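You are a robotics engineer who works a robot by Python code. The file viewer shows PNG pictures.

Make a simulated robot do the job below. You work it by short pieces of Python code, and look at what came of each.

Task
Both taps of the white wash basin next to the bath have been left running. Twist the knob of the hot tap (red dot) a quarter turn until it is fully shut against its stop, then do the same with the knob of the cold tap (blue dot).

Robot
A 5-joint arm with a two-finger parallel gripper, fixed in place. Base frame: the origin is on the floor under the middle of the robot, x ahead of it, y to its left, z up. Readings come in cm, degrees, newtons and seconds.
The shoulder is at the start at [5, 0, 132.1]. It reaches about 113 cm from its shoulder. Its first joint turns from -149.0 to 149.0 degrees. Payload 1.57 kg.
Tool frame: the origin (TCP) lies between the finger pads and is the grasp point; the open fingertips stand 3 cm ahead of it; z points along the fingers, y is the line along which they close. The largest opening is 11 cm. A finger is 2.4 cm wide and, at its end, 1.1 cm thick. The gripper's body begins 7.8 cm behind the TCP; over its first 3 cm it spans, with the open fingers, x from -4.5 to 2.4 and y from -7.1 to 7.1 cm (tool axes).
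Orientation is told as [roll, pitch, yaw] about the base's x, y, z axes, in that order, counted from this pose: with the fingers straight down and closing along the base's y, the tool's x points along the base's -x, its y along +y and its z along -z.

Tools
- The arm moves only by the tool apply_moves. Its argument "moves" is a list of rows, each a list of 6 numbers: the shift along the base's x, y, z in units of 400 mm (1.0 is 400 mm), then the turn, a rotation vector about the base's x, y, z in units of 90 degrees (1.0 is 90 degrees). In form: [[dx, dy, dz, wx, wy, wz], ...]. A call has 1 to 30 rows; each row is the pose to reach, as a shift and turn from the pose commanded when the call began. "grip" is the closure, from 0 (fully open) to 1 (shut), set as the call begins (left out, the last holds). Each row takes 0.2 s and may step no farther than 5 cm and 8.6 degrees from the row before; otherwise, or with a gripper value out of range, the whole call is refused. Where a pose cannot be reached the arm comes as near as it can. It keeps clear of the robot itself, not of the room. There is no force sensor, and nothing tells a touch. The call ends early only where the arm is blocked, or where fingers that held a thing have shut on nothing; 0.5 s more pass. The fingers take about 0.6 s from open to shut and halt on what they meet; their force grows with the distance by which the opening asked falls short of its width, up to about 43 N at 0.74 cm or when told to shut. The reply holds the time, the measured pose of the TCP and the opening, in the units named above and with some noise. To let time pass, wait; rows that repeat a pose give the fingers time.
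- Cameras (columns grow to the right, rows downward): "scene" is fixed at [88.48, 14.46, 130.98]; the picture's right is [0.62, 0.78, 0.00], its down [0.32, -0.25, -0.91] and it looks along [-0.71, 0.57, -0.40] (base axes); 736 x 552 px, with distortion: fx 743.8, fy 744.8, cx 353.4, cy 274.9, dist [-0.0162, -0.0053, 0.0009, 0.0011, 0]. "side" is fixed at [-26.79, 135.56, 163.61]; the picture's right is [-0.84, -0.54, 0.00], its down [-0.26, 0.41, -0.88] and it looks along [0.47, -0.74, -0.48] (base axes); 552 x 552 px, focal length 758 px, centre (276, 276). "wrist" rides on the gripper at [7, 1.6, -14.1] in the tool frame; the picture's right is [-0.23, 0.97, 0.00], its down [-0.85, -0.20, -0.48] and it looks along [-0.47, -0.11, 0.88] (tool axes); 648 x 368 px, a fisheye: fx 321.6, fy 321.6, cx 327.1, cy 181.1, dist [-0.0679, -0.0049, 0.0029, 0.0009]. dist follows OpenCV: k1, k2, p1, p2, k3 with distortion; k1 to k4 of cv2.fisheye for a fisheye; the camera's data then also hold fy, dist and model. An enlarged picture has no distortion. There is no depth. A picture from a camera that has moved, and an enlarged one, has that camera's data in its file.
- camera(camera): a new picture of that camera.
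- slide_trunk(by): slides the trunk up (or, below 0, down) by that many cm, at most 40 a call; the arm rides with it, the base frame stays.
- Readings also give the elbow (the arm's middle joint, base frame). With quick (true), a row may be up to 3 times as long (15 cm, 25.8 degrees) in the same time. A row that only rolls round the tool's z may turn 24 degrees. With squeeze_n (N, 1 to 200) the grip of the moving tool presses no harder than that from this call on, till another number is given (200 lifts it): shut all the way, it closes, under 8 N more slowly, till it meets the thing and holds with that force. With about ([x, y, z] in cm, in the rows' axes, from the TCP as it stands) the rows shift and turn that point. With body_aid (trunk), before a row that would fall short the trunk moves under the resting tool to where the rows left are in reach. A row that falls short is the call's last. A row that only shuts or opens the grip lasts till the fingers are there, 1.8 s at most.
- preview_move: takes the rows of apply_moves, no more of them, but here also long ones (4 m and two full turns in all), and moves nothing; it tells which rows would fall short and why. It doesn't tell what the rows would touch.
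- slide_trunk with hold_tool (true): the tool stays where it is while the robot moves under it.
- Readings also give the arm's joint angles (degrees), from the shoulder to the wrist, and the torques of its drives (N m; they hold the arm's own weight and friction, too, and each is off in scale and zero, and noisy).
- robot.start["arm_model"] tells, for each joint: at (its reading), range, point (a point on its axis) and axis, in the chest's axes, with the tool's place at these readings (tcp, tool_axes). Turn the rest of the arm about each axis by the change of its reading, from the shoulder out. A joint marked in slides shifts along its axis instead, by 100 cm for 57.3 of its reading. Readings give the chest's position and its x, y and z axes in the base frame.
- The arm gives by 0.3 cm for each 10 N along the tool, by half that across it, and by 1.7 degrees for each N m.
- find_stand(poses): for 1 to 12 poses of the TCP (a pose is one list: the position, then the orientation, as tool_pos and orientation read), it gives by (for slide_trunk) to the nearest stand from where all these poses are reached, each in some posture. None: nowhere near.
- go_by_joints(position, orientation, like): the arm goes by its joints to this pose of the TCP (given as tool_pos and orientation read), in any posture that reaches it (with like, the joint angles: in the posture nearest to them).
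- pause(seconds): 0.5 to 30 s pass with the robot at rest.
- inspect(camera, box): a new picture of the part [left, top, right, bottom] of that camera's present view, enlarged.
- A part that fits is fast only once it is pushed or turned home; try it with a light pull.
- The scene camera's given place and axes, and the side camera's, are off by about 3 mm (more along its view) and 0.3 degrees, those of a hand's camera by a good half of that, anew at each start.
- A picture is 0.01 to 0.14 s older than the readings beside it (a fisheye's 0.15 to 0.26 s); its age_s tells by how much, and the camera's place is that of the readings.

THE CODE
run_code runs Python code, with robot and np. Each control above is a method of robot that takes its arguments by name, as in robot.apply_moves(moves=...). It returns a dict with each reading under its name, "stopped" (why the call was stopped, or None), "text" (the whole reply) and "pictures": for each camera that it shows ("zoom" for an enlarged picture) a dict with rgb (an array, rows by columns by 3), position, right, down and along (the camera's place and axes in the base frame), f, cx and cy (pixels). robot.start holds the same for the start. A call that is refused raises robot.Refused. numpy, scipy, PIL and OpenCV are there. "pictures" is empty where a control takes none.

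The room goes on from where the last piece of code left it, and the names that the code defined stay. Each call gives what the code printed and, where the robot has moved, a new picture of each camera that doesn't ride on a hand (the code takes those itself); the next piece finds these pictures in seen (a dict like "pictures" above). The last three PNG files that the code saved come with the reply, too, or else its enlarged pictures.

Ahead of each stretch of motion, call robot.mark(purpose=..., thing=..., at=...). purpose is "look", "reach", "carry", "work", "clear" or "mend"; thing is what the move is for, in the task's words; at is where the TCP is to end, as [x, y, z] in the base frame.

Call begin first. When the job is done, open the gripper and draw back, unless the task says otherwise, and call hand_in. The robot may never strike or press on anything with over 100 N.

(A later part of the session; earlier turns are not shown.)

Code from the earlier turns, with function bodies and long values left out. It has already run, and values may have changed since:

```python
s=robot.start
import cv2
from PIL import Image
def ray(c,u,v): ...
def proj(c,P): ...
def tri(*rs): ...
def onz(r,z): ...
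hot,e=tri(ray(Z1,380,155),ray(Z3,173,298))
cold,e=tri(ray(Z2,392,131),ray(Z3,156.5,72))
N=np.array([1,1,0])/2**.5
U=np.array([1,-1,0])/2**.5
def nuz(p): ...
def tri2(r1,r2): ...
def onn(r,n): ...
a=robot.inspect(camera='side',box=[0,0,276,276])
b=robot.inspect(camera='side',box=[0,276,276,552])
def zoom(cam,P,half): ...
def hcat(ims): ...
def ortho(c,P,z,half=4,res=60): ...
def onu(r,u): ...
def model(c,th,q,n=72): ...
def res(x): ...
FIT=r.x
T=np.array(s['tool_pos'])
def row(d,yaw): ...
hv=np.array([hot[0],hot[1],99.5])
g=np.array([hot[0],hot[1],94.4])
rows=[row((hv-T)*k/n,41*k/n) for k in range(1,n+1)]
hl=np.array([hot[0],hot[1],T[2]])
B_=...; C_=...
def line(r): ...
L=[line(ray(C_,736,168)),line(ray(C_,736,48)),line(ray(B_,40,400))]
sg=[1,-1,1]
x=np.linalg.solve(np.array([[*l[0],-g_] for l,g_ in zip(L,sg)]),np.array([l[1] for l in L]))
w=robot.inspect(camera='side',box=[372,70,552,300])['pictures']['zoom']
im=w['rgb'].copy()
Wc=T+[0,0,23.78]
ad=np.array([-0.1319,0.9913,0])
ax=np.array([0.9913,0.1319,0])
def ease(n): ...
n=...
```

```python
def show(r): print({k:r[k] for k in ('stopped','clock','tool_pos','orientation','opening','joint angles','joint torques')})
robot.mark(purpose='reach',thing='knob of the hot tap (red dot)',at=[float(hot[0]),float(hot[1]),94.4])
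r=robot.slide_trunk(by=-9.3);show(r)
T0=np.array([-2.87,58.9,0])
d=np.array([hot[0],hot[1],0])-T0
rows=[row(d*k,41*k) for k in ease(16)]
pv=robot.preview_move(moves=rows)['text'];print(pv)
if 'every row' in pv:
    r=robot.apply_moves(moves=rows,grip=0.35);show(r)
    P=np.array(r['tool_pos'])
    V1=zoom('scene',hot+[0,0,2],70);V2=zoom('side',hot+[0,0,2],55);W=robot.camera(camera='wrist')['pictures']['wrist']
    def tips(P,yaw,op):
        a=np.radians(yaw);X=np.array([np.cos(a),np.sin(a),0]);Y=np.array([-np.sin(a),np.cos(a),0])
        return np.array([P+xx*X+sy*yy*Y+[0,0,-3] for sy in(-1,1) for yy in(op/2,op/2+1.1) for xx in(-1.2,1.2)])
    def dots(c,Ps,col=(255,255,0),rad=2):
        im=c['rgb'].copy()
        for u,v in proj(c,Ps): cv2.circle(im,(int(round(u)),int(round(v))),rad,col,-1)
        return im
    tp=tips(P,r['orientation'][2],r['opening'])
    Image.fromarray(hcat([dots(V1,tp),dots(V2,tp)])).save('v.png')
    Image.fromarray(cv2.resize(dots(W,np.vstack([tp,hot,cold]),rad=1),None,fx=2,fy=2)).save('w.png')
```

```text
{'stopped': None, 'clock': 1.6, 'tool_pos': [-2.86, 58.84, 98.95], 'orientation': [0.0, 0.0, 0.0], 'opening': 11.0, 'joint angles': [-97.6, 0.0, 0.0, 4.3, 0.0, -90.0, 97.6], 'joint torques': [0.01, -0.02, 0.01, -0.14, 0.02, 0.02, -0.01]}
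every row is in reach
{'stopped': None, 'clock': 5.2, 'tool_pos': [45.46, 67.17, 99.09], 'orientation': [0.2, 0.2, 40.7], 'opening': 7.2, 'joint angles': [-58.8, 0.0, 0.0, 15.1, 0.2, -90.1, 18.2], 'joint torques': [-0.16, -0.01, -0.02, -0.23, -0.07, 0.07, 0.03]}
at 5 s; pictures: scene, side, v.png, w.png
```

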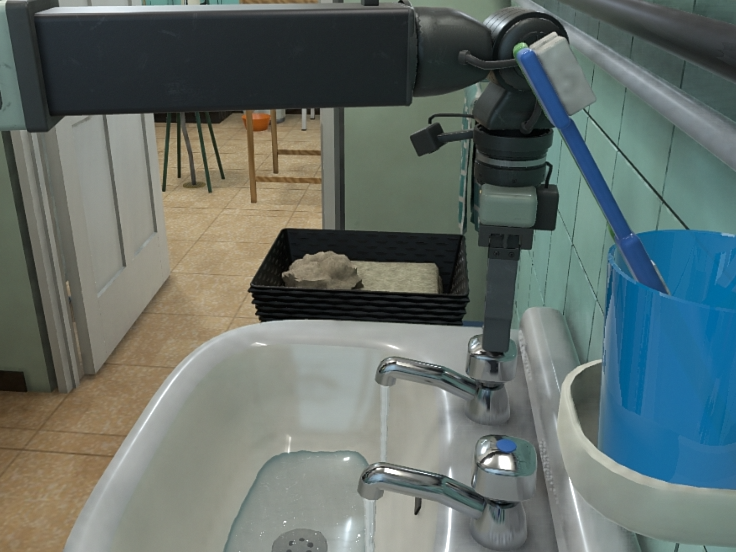

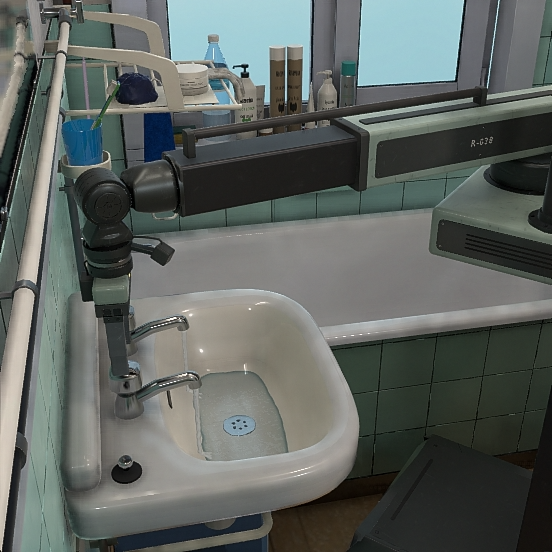

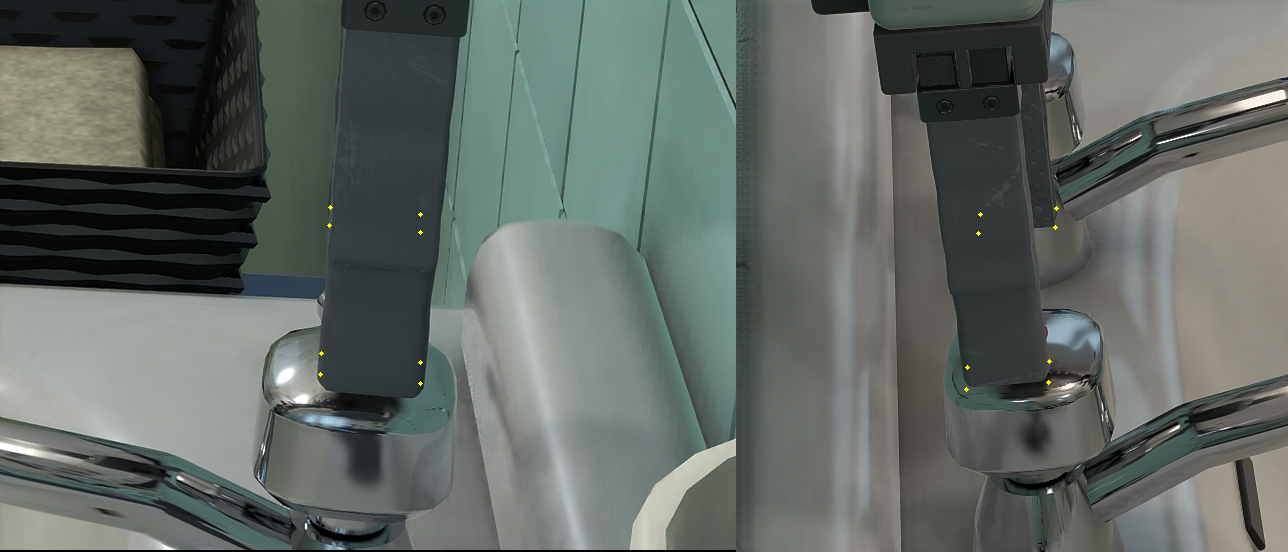

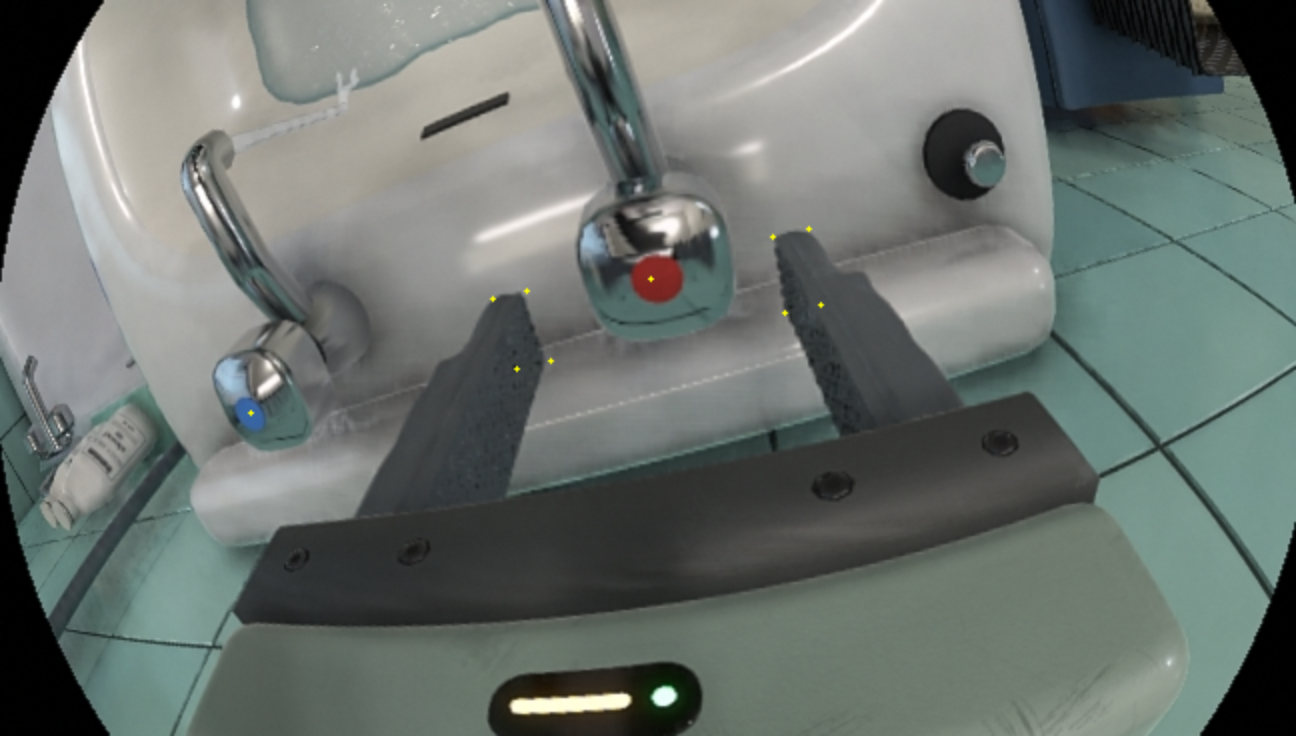

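```python
rz=robot.inspect(camera='wrist',box=[230,80,430,195]);WZ=rz['pictures']['zoom']
print(rz['text']);print({k:v for k,v in WZ.items() if k!='rgb'});print(W['position'])
def dotc(c,col):
    im=c['rgb'].astype(int)
    m=((im[...,0]-im[...,1]>60)&(im[...,0]-im[...,2]>60)) if col=='r' else ((im[...,2]-im[...,0]>70)&(im[...,2]-im[...,1]>45))
    n_,lab,st,ce=cv2.connectedComponentsWithStats(m.astype(np.uint8));i=1+np.argmax(st[1:,4]);return ce[i],st[i]
ce,st=dotc(WZ,'r');print(ce,st)
for z in(94.5,94.7): print(nuz(onz(ray(WZ,*ce),z)))
print(nuz(P))
h2=onz(ray(WZ,*ce),94.7)
M=model(h2,FIT[0],FIT[2:])+[0,0,.2]
Image.fromarray(cv2.resize(dots(WZ,np.vstack([tp,M[:144]]),rad=0),None,fx=2,fy=2)).save('w.png')
Image.fromarray(ortho(WZ,h2,93.8,4,90)).save('o.png')
```

```text
2.98 times; it has an f, cx and cy of its own
{'position': array([ 39.14,  63.77, 113.17]), 'right': array([-0.4616,  0.8871,  0.0023]), 'down': array([0.7811, 0.4052, 0.4751]), 'along': array([ 0.4205,  0.2211, -0.8799]), 'f': 958.0, 'cx': 313.6, 'cy': 466.3, 'age_s': 0.193}
[ 39.14  63.77 113.17]
[318.84186047 341.18511628] [ 281  306   76   72 4300]
[ 79.62 -15.41  94.5 ]
[ 79.55 -15.43  94.7 ]
[ 79.64 -15.35  99.09]
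at 5 s; pictures: w.png, o.png
```

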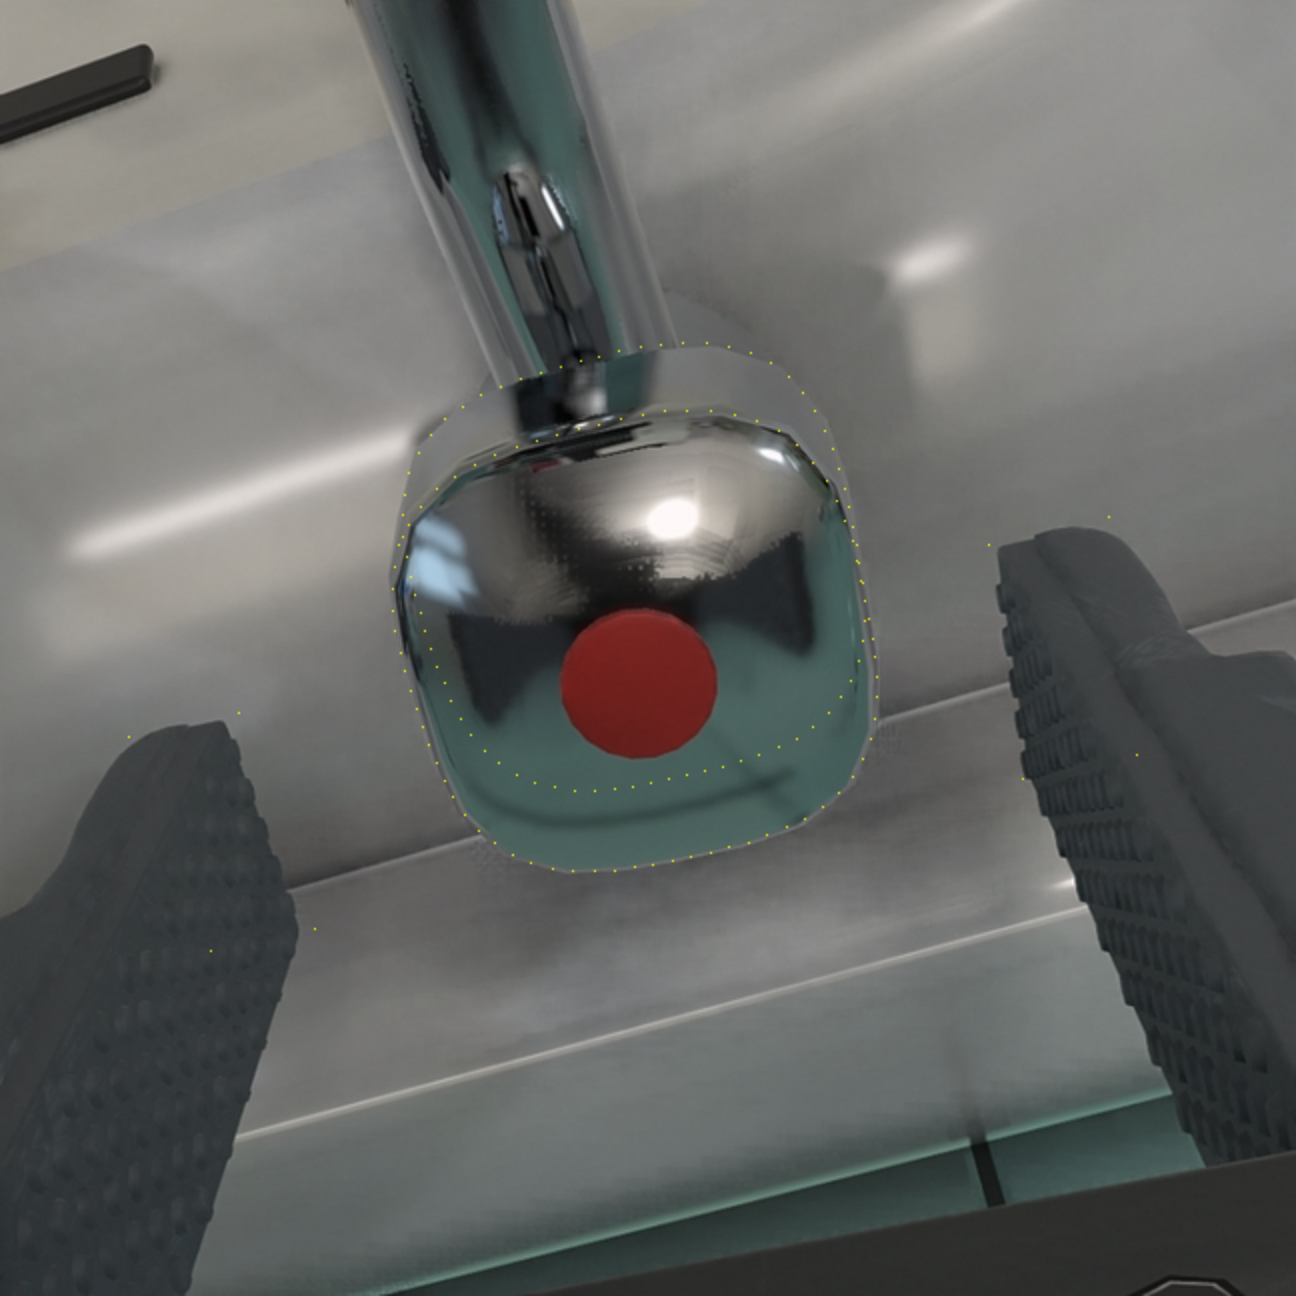

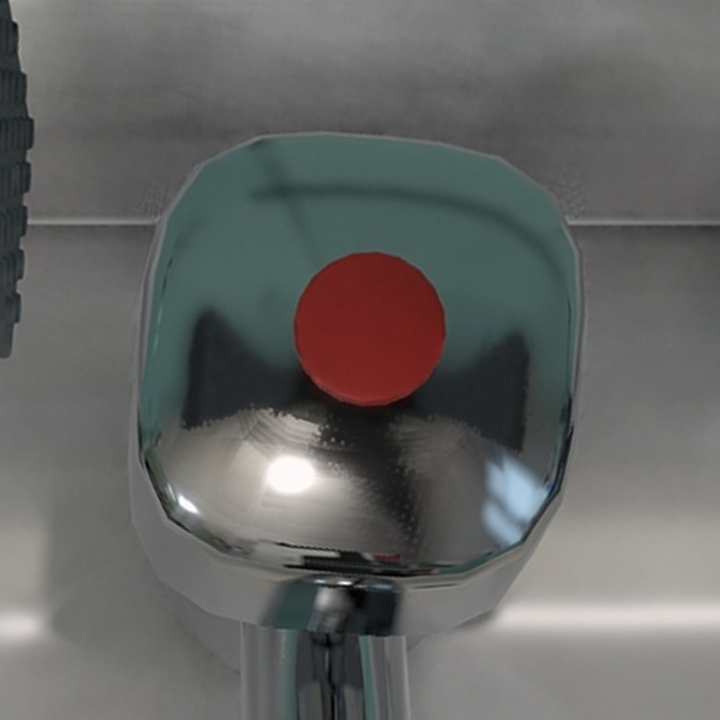

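```python
def streams():
    return robot.inspect(camera='side',box=[95,295,265,465])['pictures']['zoom']['rgb'],robot.inspect(camera='scene',box=[300,340,560,535])['pictures']['zoom']['rgb']
S0=streams()
r=robot.slide_trunk(by=-4.45);show(r)
r=robot.apply_moves(moves=[[0,0,0,0,0,0]],grip=1,squeeze_n=25);show(r)
if r['stopped'] is None and 4.6<r['opening']<5.5:
    robot.mark(purpose='work',thing='knob of the hot tap (red dot)',at=[45.4,67.15,94.6])
    r=robot.apply_moves(moves=[row([0,0,0],-a_) for a_ in (5,12,19,25,30)]);show(r)
S1=streams()
Image.fromarray(np.concatenate([hcat(S0),hcat(S1)],0)).save('s.png')
WZ=robot.inspect(camera='wrist',box=[220,90,440,230])['pictures']['zoom']
Image.fromarray(hcat([WZ['rgb'],ortho(WZ,h2,93.8,4,80)])).save('o.png')
```

```text
{'stopped': None, 'clock': 6.4, 'tool_pos': [45.48, 67.06, 94.63], 'orientation': [0.2, 0.2, 41.2], 'opening': 7.2, 'joint angles': [-58.9, 0.0, 0.0, 15.1, 0.1, -90.1, 17.7], 'joint torques': [0.01, -0.02, -0.01, -0.11, 0.01, -0.03, -0.01]}
{'stopped': None, 'clock': 7.5, 'tool_pos': [45.34, 67.2, 94.63], 'orientation': [0.3, 0.2, 41.2], 'opening': 5.14, 'joint angles': [-58.9, 0.0, 0.0, 15.1, 0.3, -90.1, 17.8], 'joint torques': [3.56, -0.02, -0.01, -0.14, -1.03, -0.1, -0.02]}
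{'stopped': None, 'clock': 8.9, 'tool_pos': [45.37, 67.14, 94.55], 'orientation': [0.2, 0.1, 11.1], 'opening': 5.14, 'joint angles': [-58.9, 0.0, 0.0, 15.1, 0.2, -89.9, 47.8], 'joint torques': [0.37, -0.03, 0.0, 0.64, -0.03, 0.18, 0.06]}
at 9 s; pictures: scene, side, s.png, o.png
```

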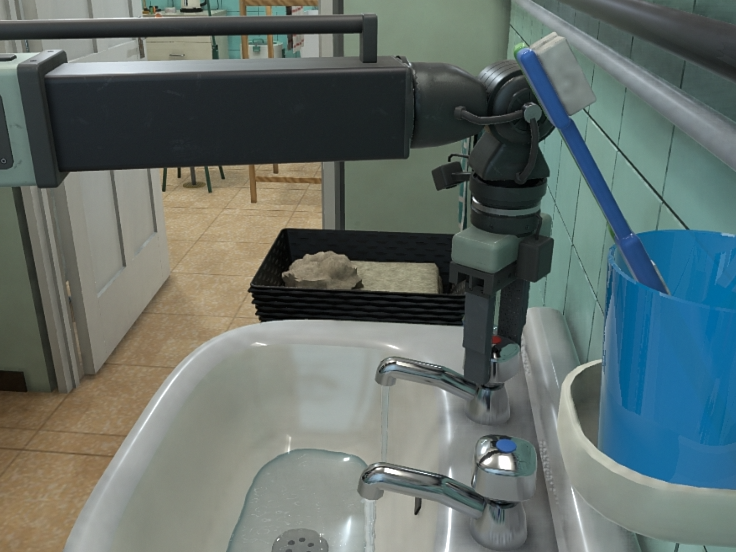

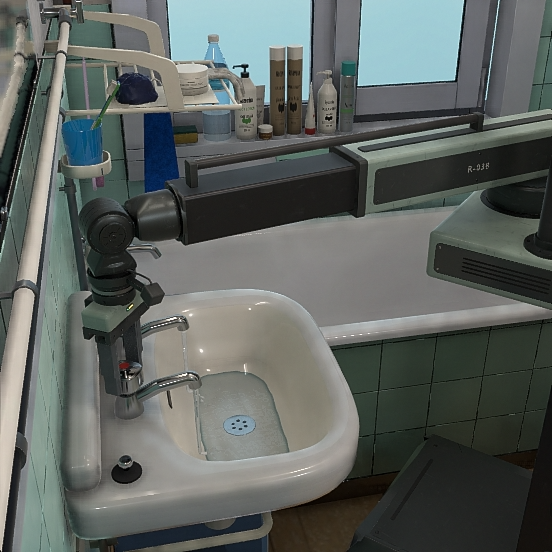

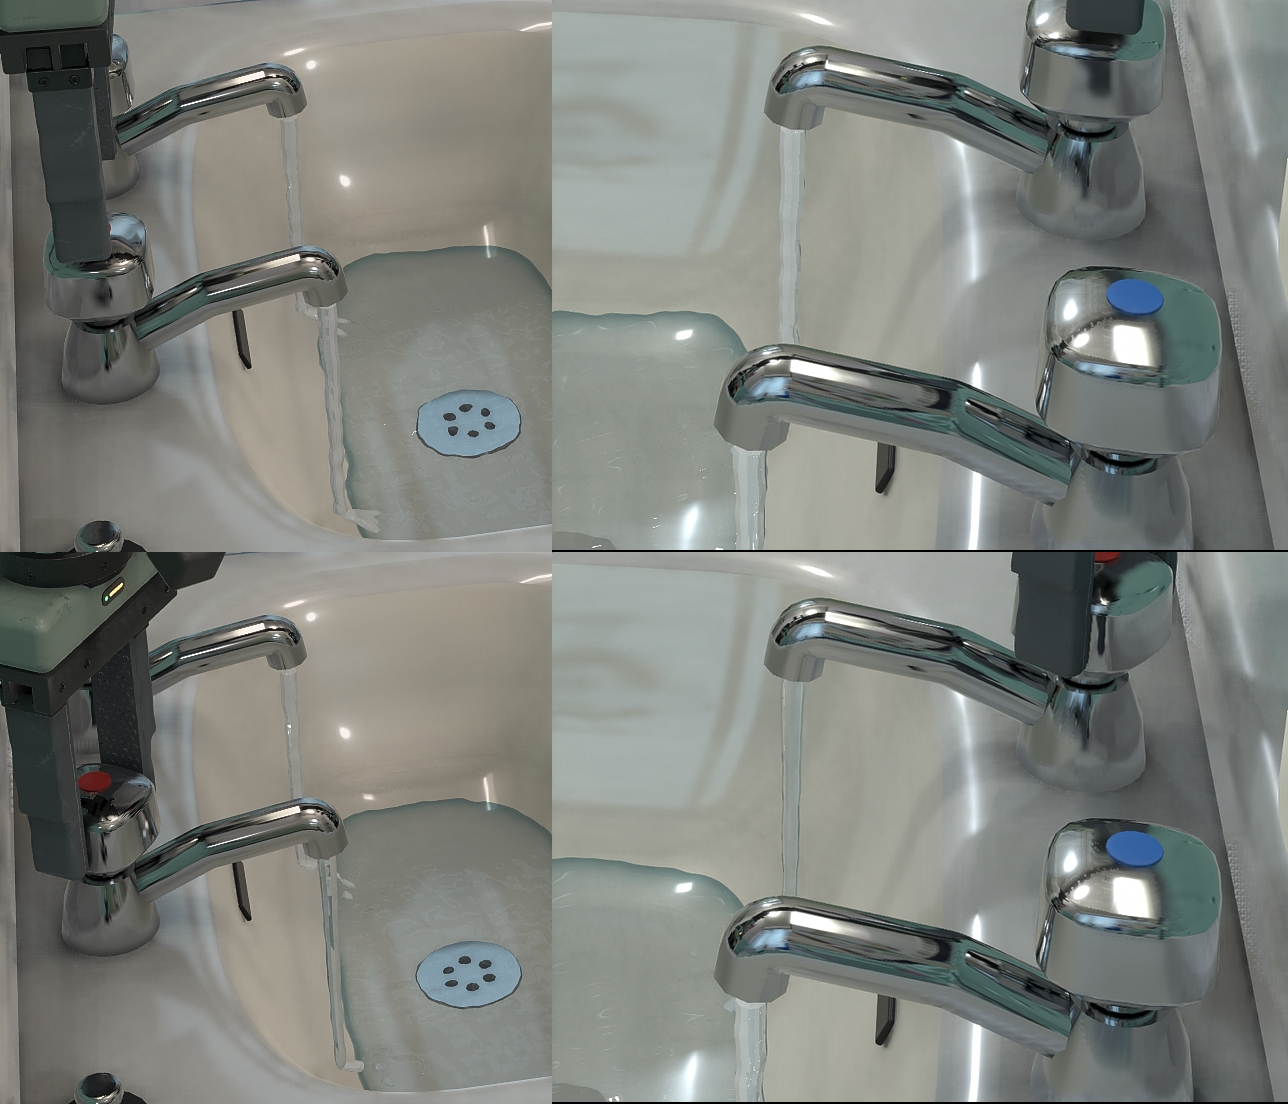

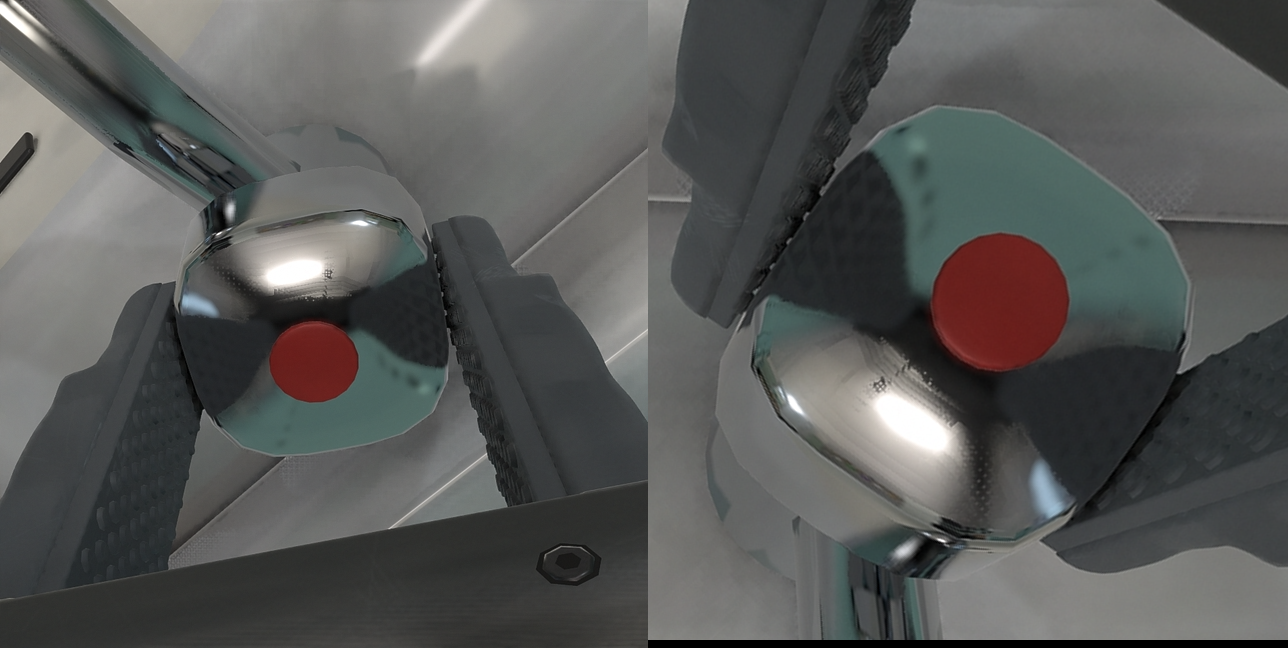

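```python
r=robot.apply_moves(moves=[row([0,0,0],-a_) for a_ in (6,14,22,30,38,45,51,55,58,60)]);show(r)
S1=streams()
Image.fromarray(hcat(S1)).save('s.png')
WZ=robot.inspect(camera='wrist',box=[220,90,440,230])['pictures']['zoom']
Image.fromarray(hcat([WZ['rgb'],ortho(WZ,h2,93.8,4,80)])).save('o.png')
```

```text
{'stopped': None, 'clock': 11.1, 'tool_pos': [45.18, 66.94, 94.65], 'orientation': [0.0, -0.1, -47.3], 'opening': 5.16, 'joint angles': [-58.9, 0.0, 0.0, 15.0, 0.0, -90.1, 106.2], 'joint torques': [0.74, -0.02, 0.01, 3.96, -0.07, 0.83, 0.96]}
at 11 s; pictures: scene, side, s.png, o.png
```

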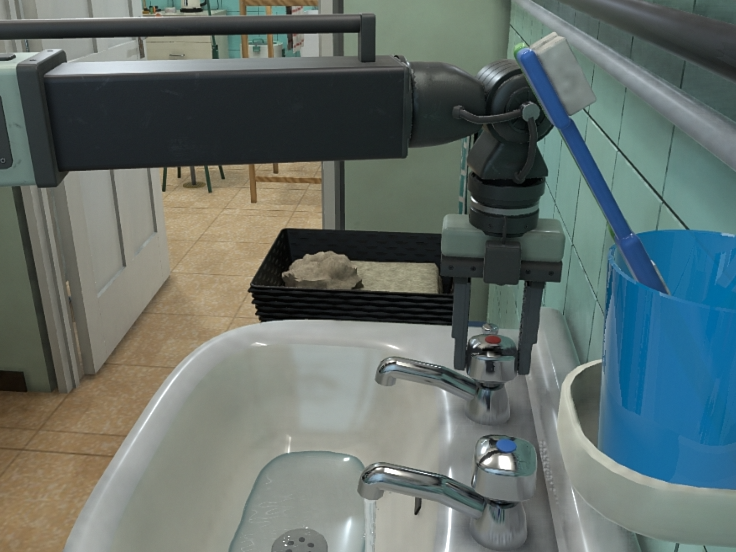

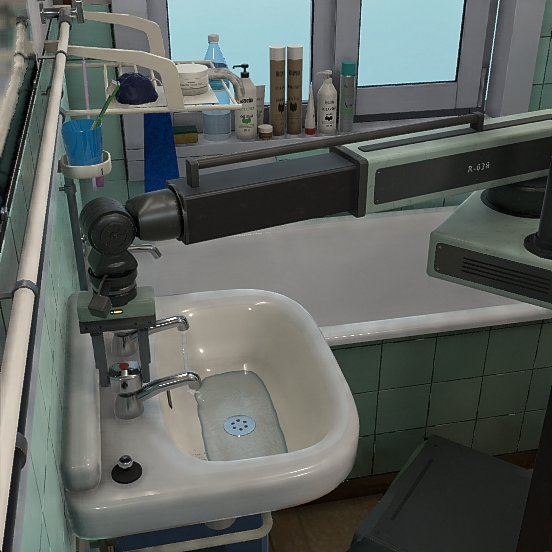

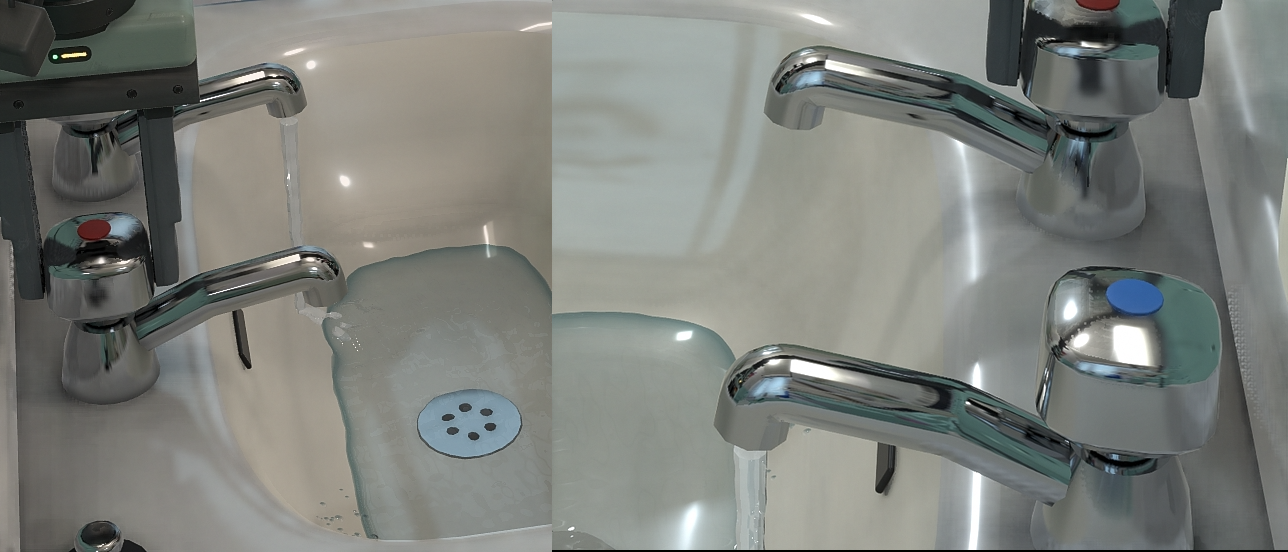

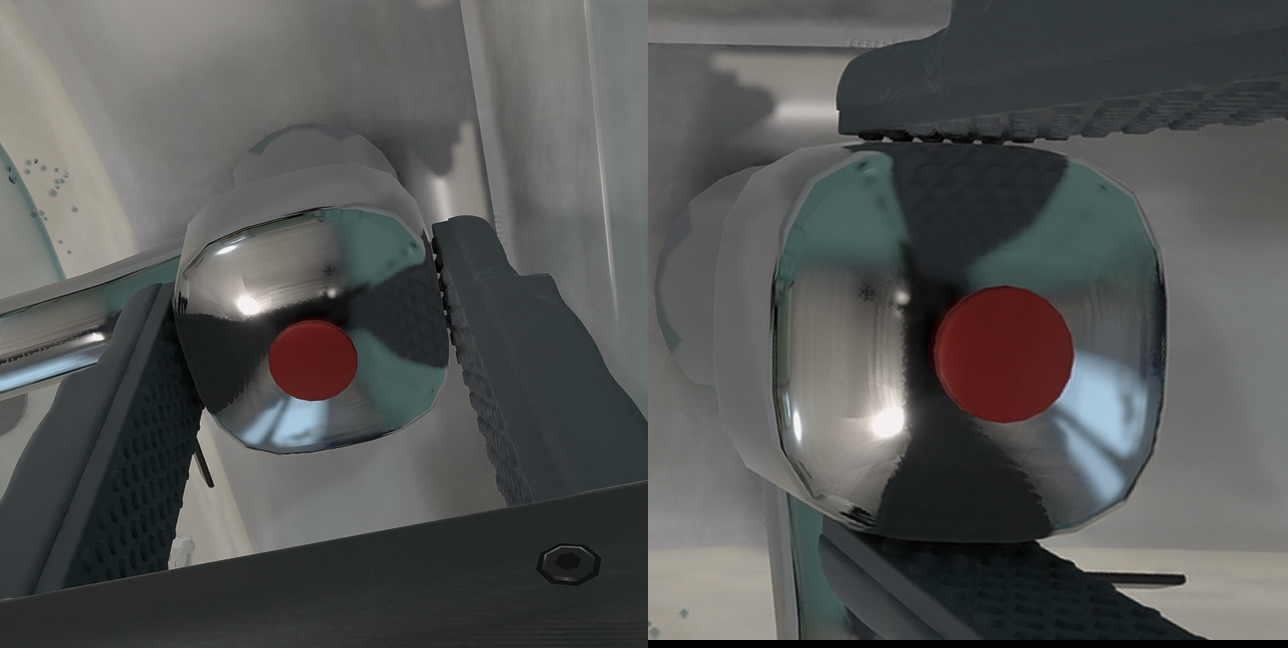

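```python
robot.mark(purpose='clear',thing='knob of the hot tap (red dot)',at=[45.4,67.1,99.0])
r=robot.apply_moves(moves=[[0,0,0,0,0,0]],grip=0.38);show(r)
assert r['opening']>6.3
r=robot.slide_trunk(by=4.4);show(r)
d=17.5*U-0.12*N
robot.mark(purpose='reach',thing='knob of the cold tap (blue dot)',at=[57.75,54.6,94.6])
t=np.array([.04,.12,.21,.30,.39,.48,.57,.66,.75,.84,.92,.975,1])
rows=[row(d*k,89.5*k) for k in t]
pv=robot.preview_move(moves=rows)['text'];print(pv)
if 'every row' in pv:
    r=robot.apply_moves(moves=rows);show(r)
    WZ=robot.inspect(camera='wrist',box=[230,80,430,195])['pictures']['zoom']
    ce,st=dotc(WZ,'b');print(ce,st)
    c2=onz(ray(WZ,*ce),94.7);print(nuz(c2),nuz(np.array(r['tool_pos'])))
    Image.fromarray(hcat([WZ['rgb'],ortho(WZ,c2,93.8,4,80)])).save('o.png')
```

```text
{'stopped': None, 'clock': 11.7, 'tool_pos': [45.4, 67.09, 94.59], 'orientation': [-0.1, -0.1, -48.6], 'opening': 6.8, 'joint angles': [-58.9, 0.0, 0.0, 15.1, 0.0, -90.1, 107.5], 'joint torques': [0.27, -0.04, 0.0, -0.08, 0.01, 0.11, 0.01]}
{'stopped': None, 'clock': 12.9, 'tool_pos': [45.41, 67.12, 98.8], 'orientation': [0.0, 0.0, -48.8], 'opening': 6.8, 'joint angles': [-58.9, 0.0, 0.0, 15.1, 0.0, -90.1, 107.7], 'joint torques': [0.12, -0.03, 0.01, -0.04, 0.02, 0.0, -0.02]}
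every row is in reach
{'stopped': None, 'clock': 16.1, 'tool_pos': [57.71, 54.87, 98.85], 'orientation': [0.0, 0.2, 40.6], 'opening': 6.8, 'joint angles': [-46.1, 0.0, 0.0, 13.8, -0.1, -90.2, 5.5], 'joint torques': [0.81, -0.02, 0.02, -0.31, 0.07, 0.03, 0.0]}
[321.469163   329.08634361] [ 286  307   71   47 2270]
[79.29  1.84 94.7 ] [79.61  2.01 98.85]
at 16 s; pictures: scene, side, o.png
```

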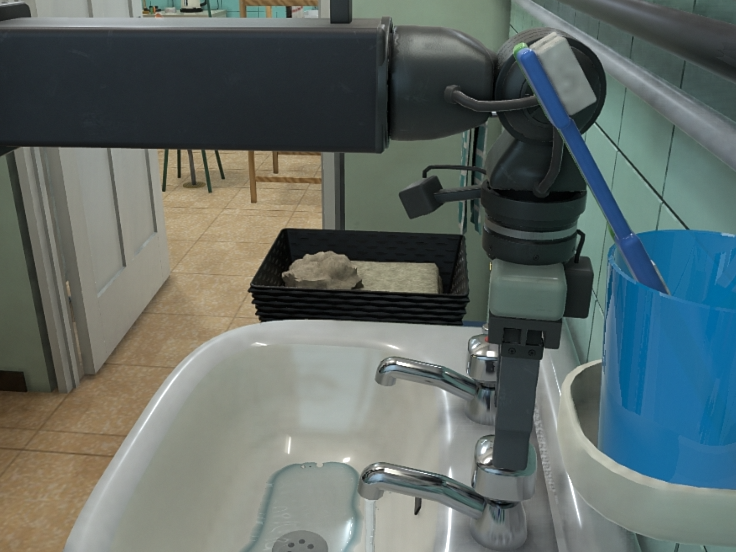

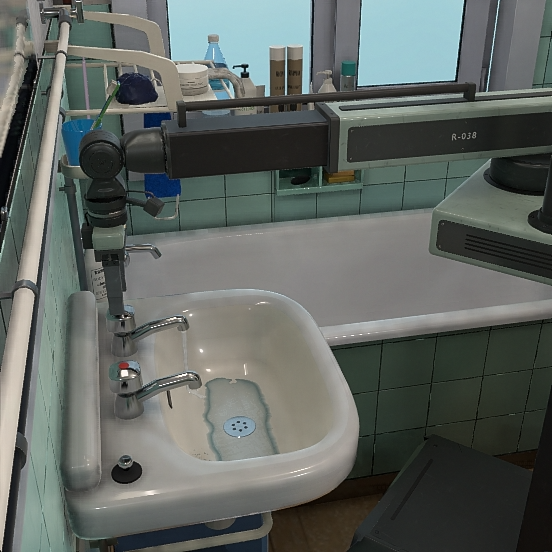

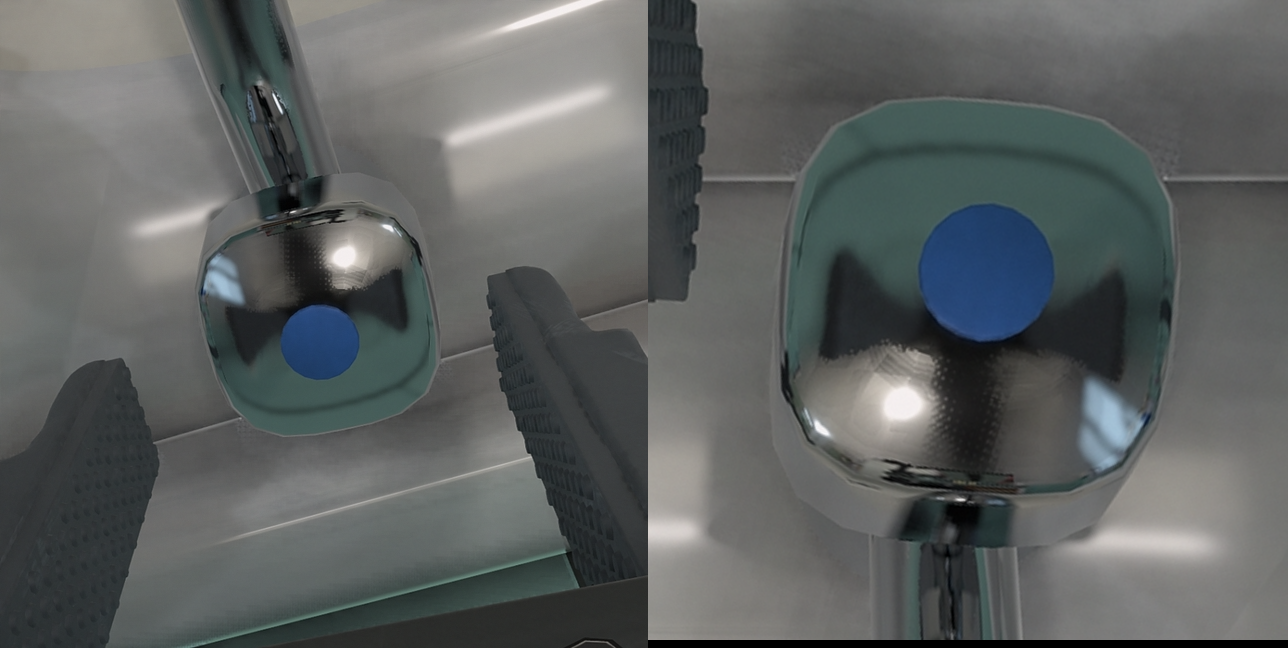

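```python
r=robot.slide_trunk(by=-4.25);show(r)
r=robot.apply_moves(moves=[row(-0.08*N-0.06*U,0)],grip=1,squeeze_n=25);show(r)
if r['stopped'] is None and 4.8<r['opening']<5.4:
    robot.mark(purpose='work',thing='knob of the cold tap (blue dot)',at=[57.6,54.8,94.6])
    r=robot.apply_moves(moves=[row([0,0,0],-a_) for a_ in (5,13,21,29,37,45,53,61,69,76,82,86,88.5,89.5)]);show(r)
S1=streams()
Image.fromarray(hcat(S1)).save('s.png')
WZ=robot.inspect(camera='wrist',box=[220,90,440,230])['pictures']['zoom']
Image.fromarray(hcat([WZ['rgb'],ortho(WZ,c2,93.8,4,80)])).save('o.png')
```

```text
{'stopped': None, 'clock': 20.0, 'tool_pos': [57.79, 54.85, 94.59], 'orientation': [0.0, 0.1, 40.6], 'opening': 6.8, 'joint angles': [-46.0, 0.0, 0.0, 13.8, 0.0, -90.0, 5.6], 'joint torques': [0.02, -0.01, 0.01, 0.17, 0.0, -0.04, -0.02]}
{'stopped': None, 'clock': 21.0, 'tool_pos': [57.69, 54.9, 94.69], 'orientation': [0.1, 0.0, 40.6], 'opening': 5.15, 'joint angles': [-46.1, 0.0, 0.0, 13.8, 0.1, -90.0, 5.6], 'joint torques': [2.25, -0.03, 0.0, -3.25, -0.64, -0.75, -0.03]}
{'stopped': None, 'clock': 24.2, 'tool_pos': [57.68, 54.71, 94.71], 'orientation': [-0.1, -0.2, -47.5], 'opening': 5.16, 'joint angles': [-46.1, 0.0, 0.0, 13.7, -0.2, -90.1, 93.6], 'joint torques': [-0.73, -0.04, -0.03, 0.02, 0.5, -0.14, 0.92]}
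at 24 s; pictures: scene, side, s.png, o.png
```

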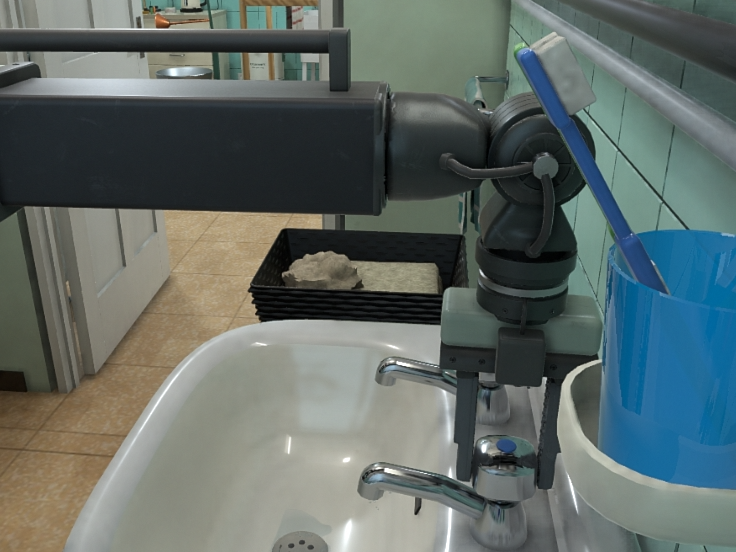

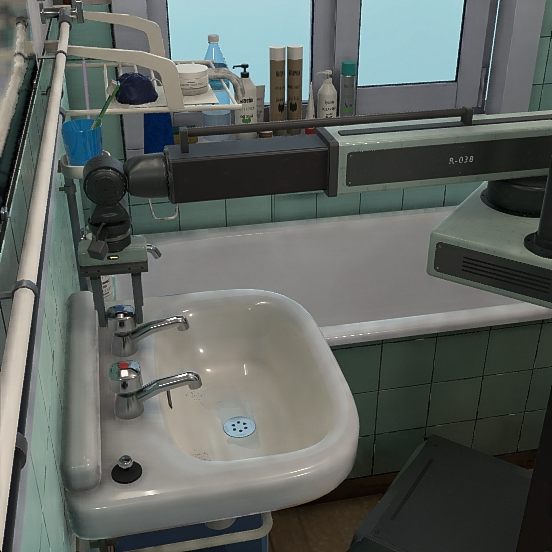

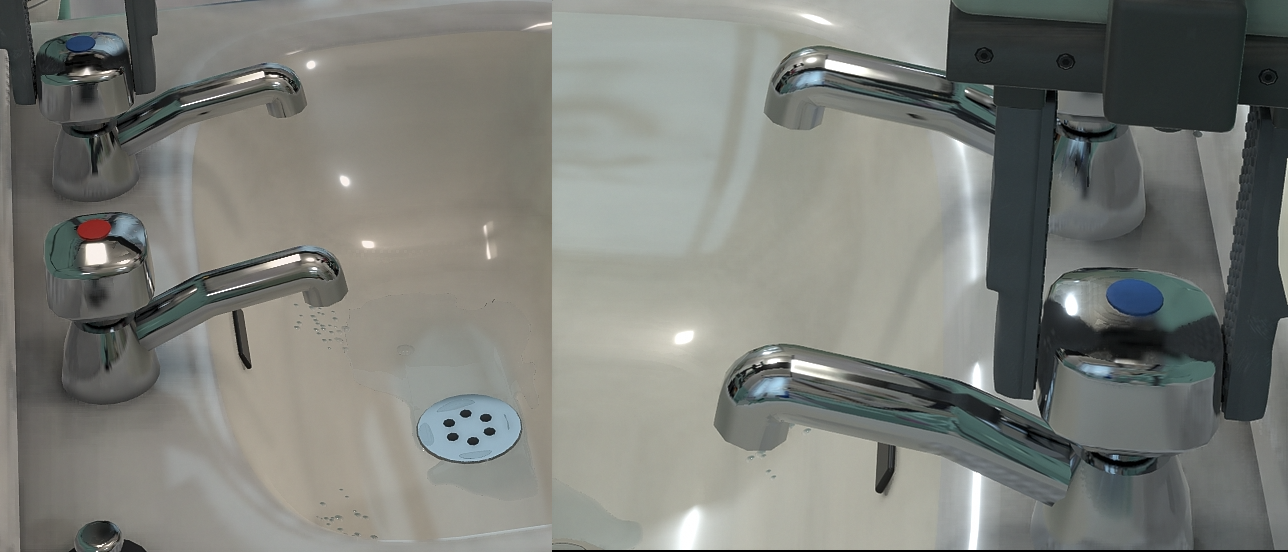

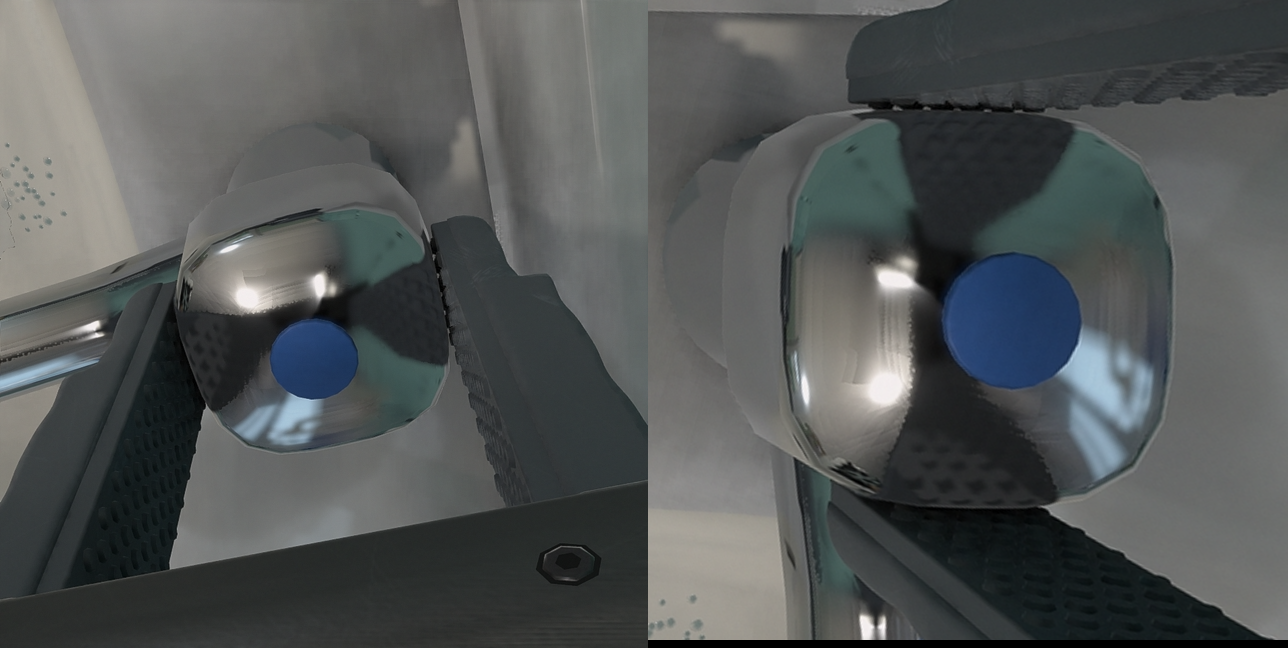

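```python
robot.mark(purpose='clear',thing='knob of the cold tap (blue dot)',at=[45.0,42.0,99.6])
r=robot.apply_moves(moves=[[0,0,0,0,0,0]],grip=0.38);show(r)
assert r['opening']>6.3
r=robot.slide_trunk(by=5.0);show(r)
assert r['tool_pos'][2]>98.8
rows=[row(-18*N*k,0) for k in ease(7)]
r=robot.apply_moves(moves=rows,grip=0);show(r)
Image.fromarray(hcat(streams())).save('s.png')
H1b=zoom('scene',hot-[0,0,2.5],42);H2b=zoom('side',hot-[0,0,2.5],35)
C1b=zoom('scene',cold-[0,0,2.5],46);C2b=zoom('side',cold-[0,0,2.5],35)
Image.fromarray(np.concatenate([hcat([ortho(H1b,hot,93.6),ortho(H2b,hot,93.6)]),hcat([ortho(C1b,cold,93.6),ortho(C2b,cold,93.6)])],0)).save('o.png')
```

```text
{'stopped': None, 'clock': 25.0, 'tool_pos': [57.62, 54.75, 94.65], 'orientation': [-0.2, -0.2, -48.8], 'opening': 6.86, 'joint angles': [-46.1, 0.0, 0.0, 13.7, -0.2, -90.1, 94.9], 'joint torques': [0.45, -0.01, 0.01, 0.1, 0.07, -0.01, 0.01]}
{'stopped': None, 'clock': 26.0, 'tool_pos': [57.58, 54.68, 99.73], 'orientation': [-0.1, -0.1, -48.9], 'opening': 6.86, 'joint angles': [-46.1, 0.0, 0.0, 13.7, -0.2, -90.1, 95.2], 'joint torques': [0.0, -0.04, -0.02, -0.13, 0.01, 0.02, -0.02]}
{'stopped': None, 'clock': 27.4, 'tool_pos': [48.31, 45.32, 99.62], 'orientation': [0.1, -0.1, -49.0], 'opening': 10.96, 'joint angles': [-46.3, 0.0, 0.0, 6.1, -0.2, -89.9, 95.3], 'joint torques': [0.11, -0.02, -0.02, -0.35, 0.04, -0.06, -0.01]}
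at 27 s; pictures: scene, side, s.png, o.png
```

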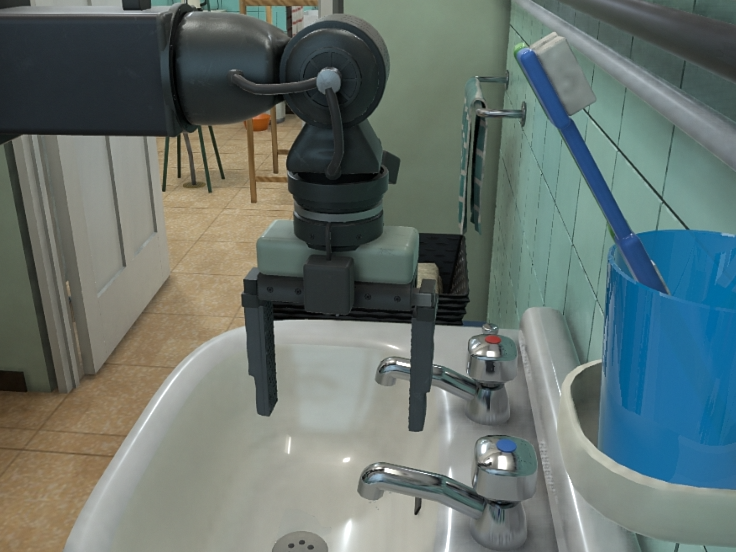

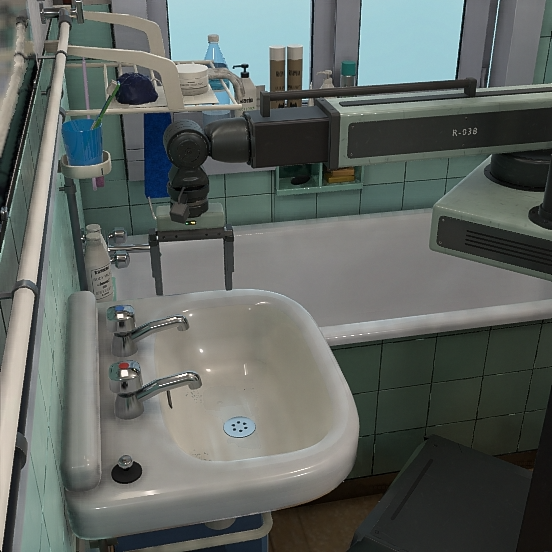

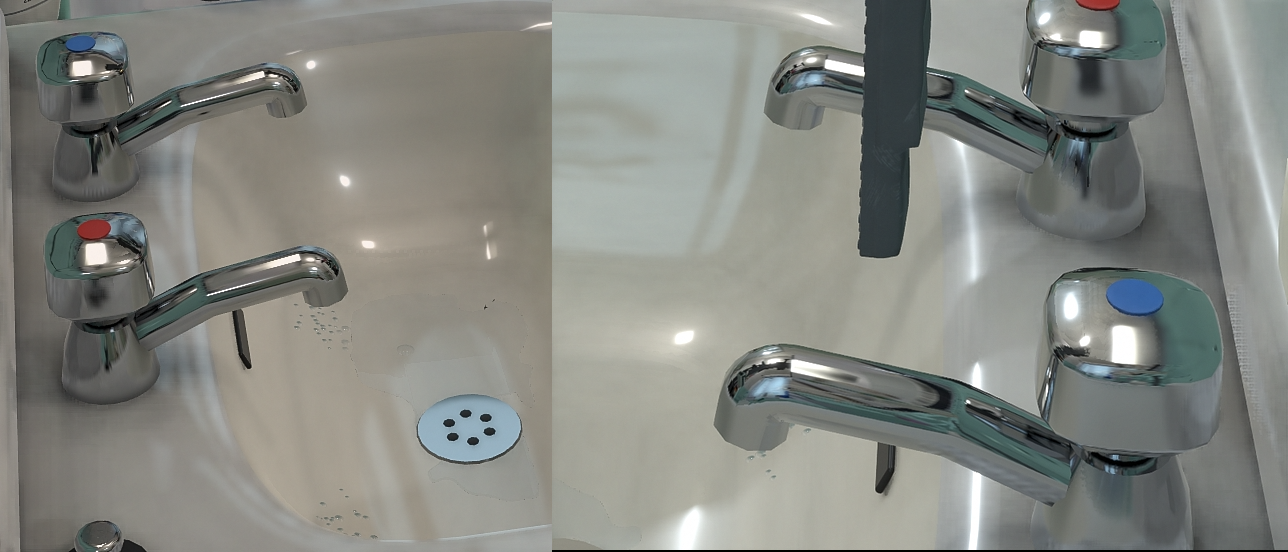

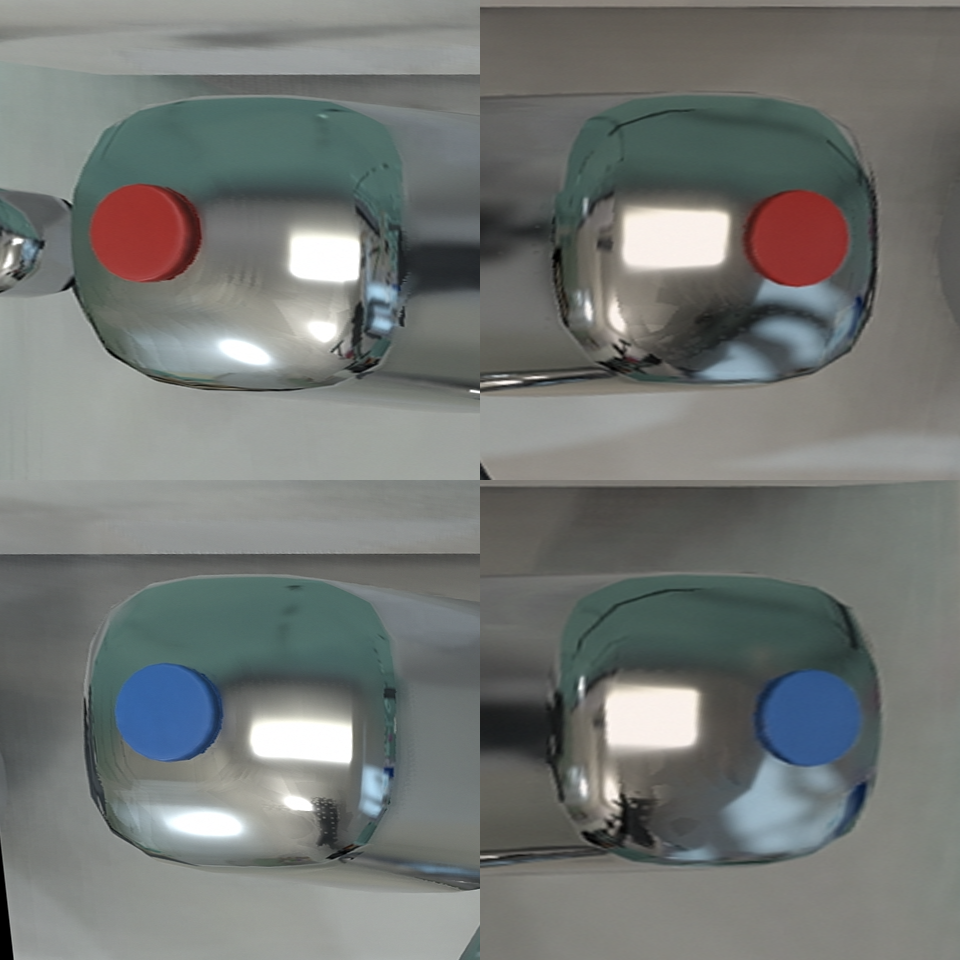

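```python
print(r['text'])
w=robot.camera(camera='wrist');print(w['text'],w['pictures']['wrist']['position'])
Image.fromarray(w['pictures']['wrist']['rgb']).save('w.png')
print(robot.preview_move(moves=[row(-4.5*N,0)])['text'])
```

```text
clock: 27.4
tool_pos: [48.31, 45.32, 99.62]
orientation: [0.1, -0.1, -49.0]
opening: 10.96
joint angles: [-46.3, 0.0, 0.0, 6.1, -0.2, -89.9, 95.3]
joint torques: [0.11, -0.02, -0.02, -0.35, 0.04, -0.06, -0.01]
elbow: [41.31, 38.13, 123.63]
out of reach, approached as far as the arm can: row 5 (row 5: the arm can't take that pose from this posture; short by 1.2 cm and 0.0 degrees)
joints allow a turn about the tool's z of: [70.0, -260.0]
trunk travel left (down, up): [-73.0, 24.0]
chest position: [0.01, 0.0, 123.56]
chest axes: [[1.0, 0.0, -0.0001], [0.0, 1.0, -0.0001], [0.0001, 0.0001, 1.0]]
taken [ 44.88  51.63 113.72]
every row is in reach
at 27 s; pictures: scene, side, w.png
```

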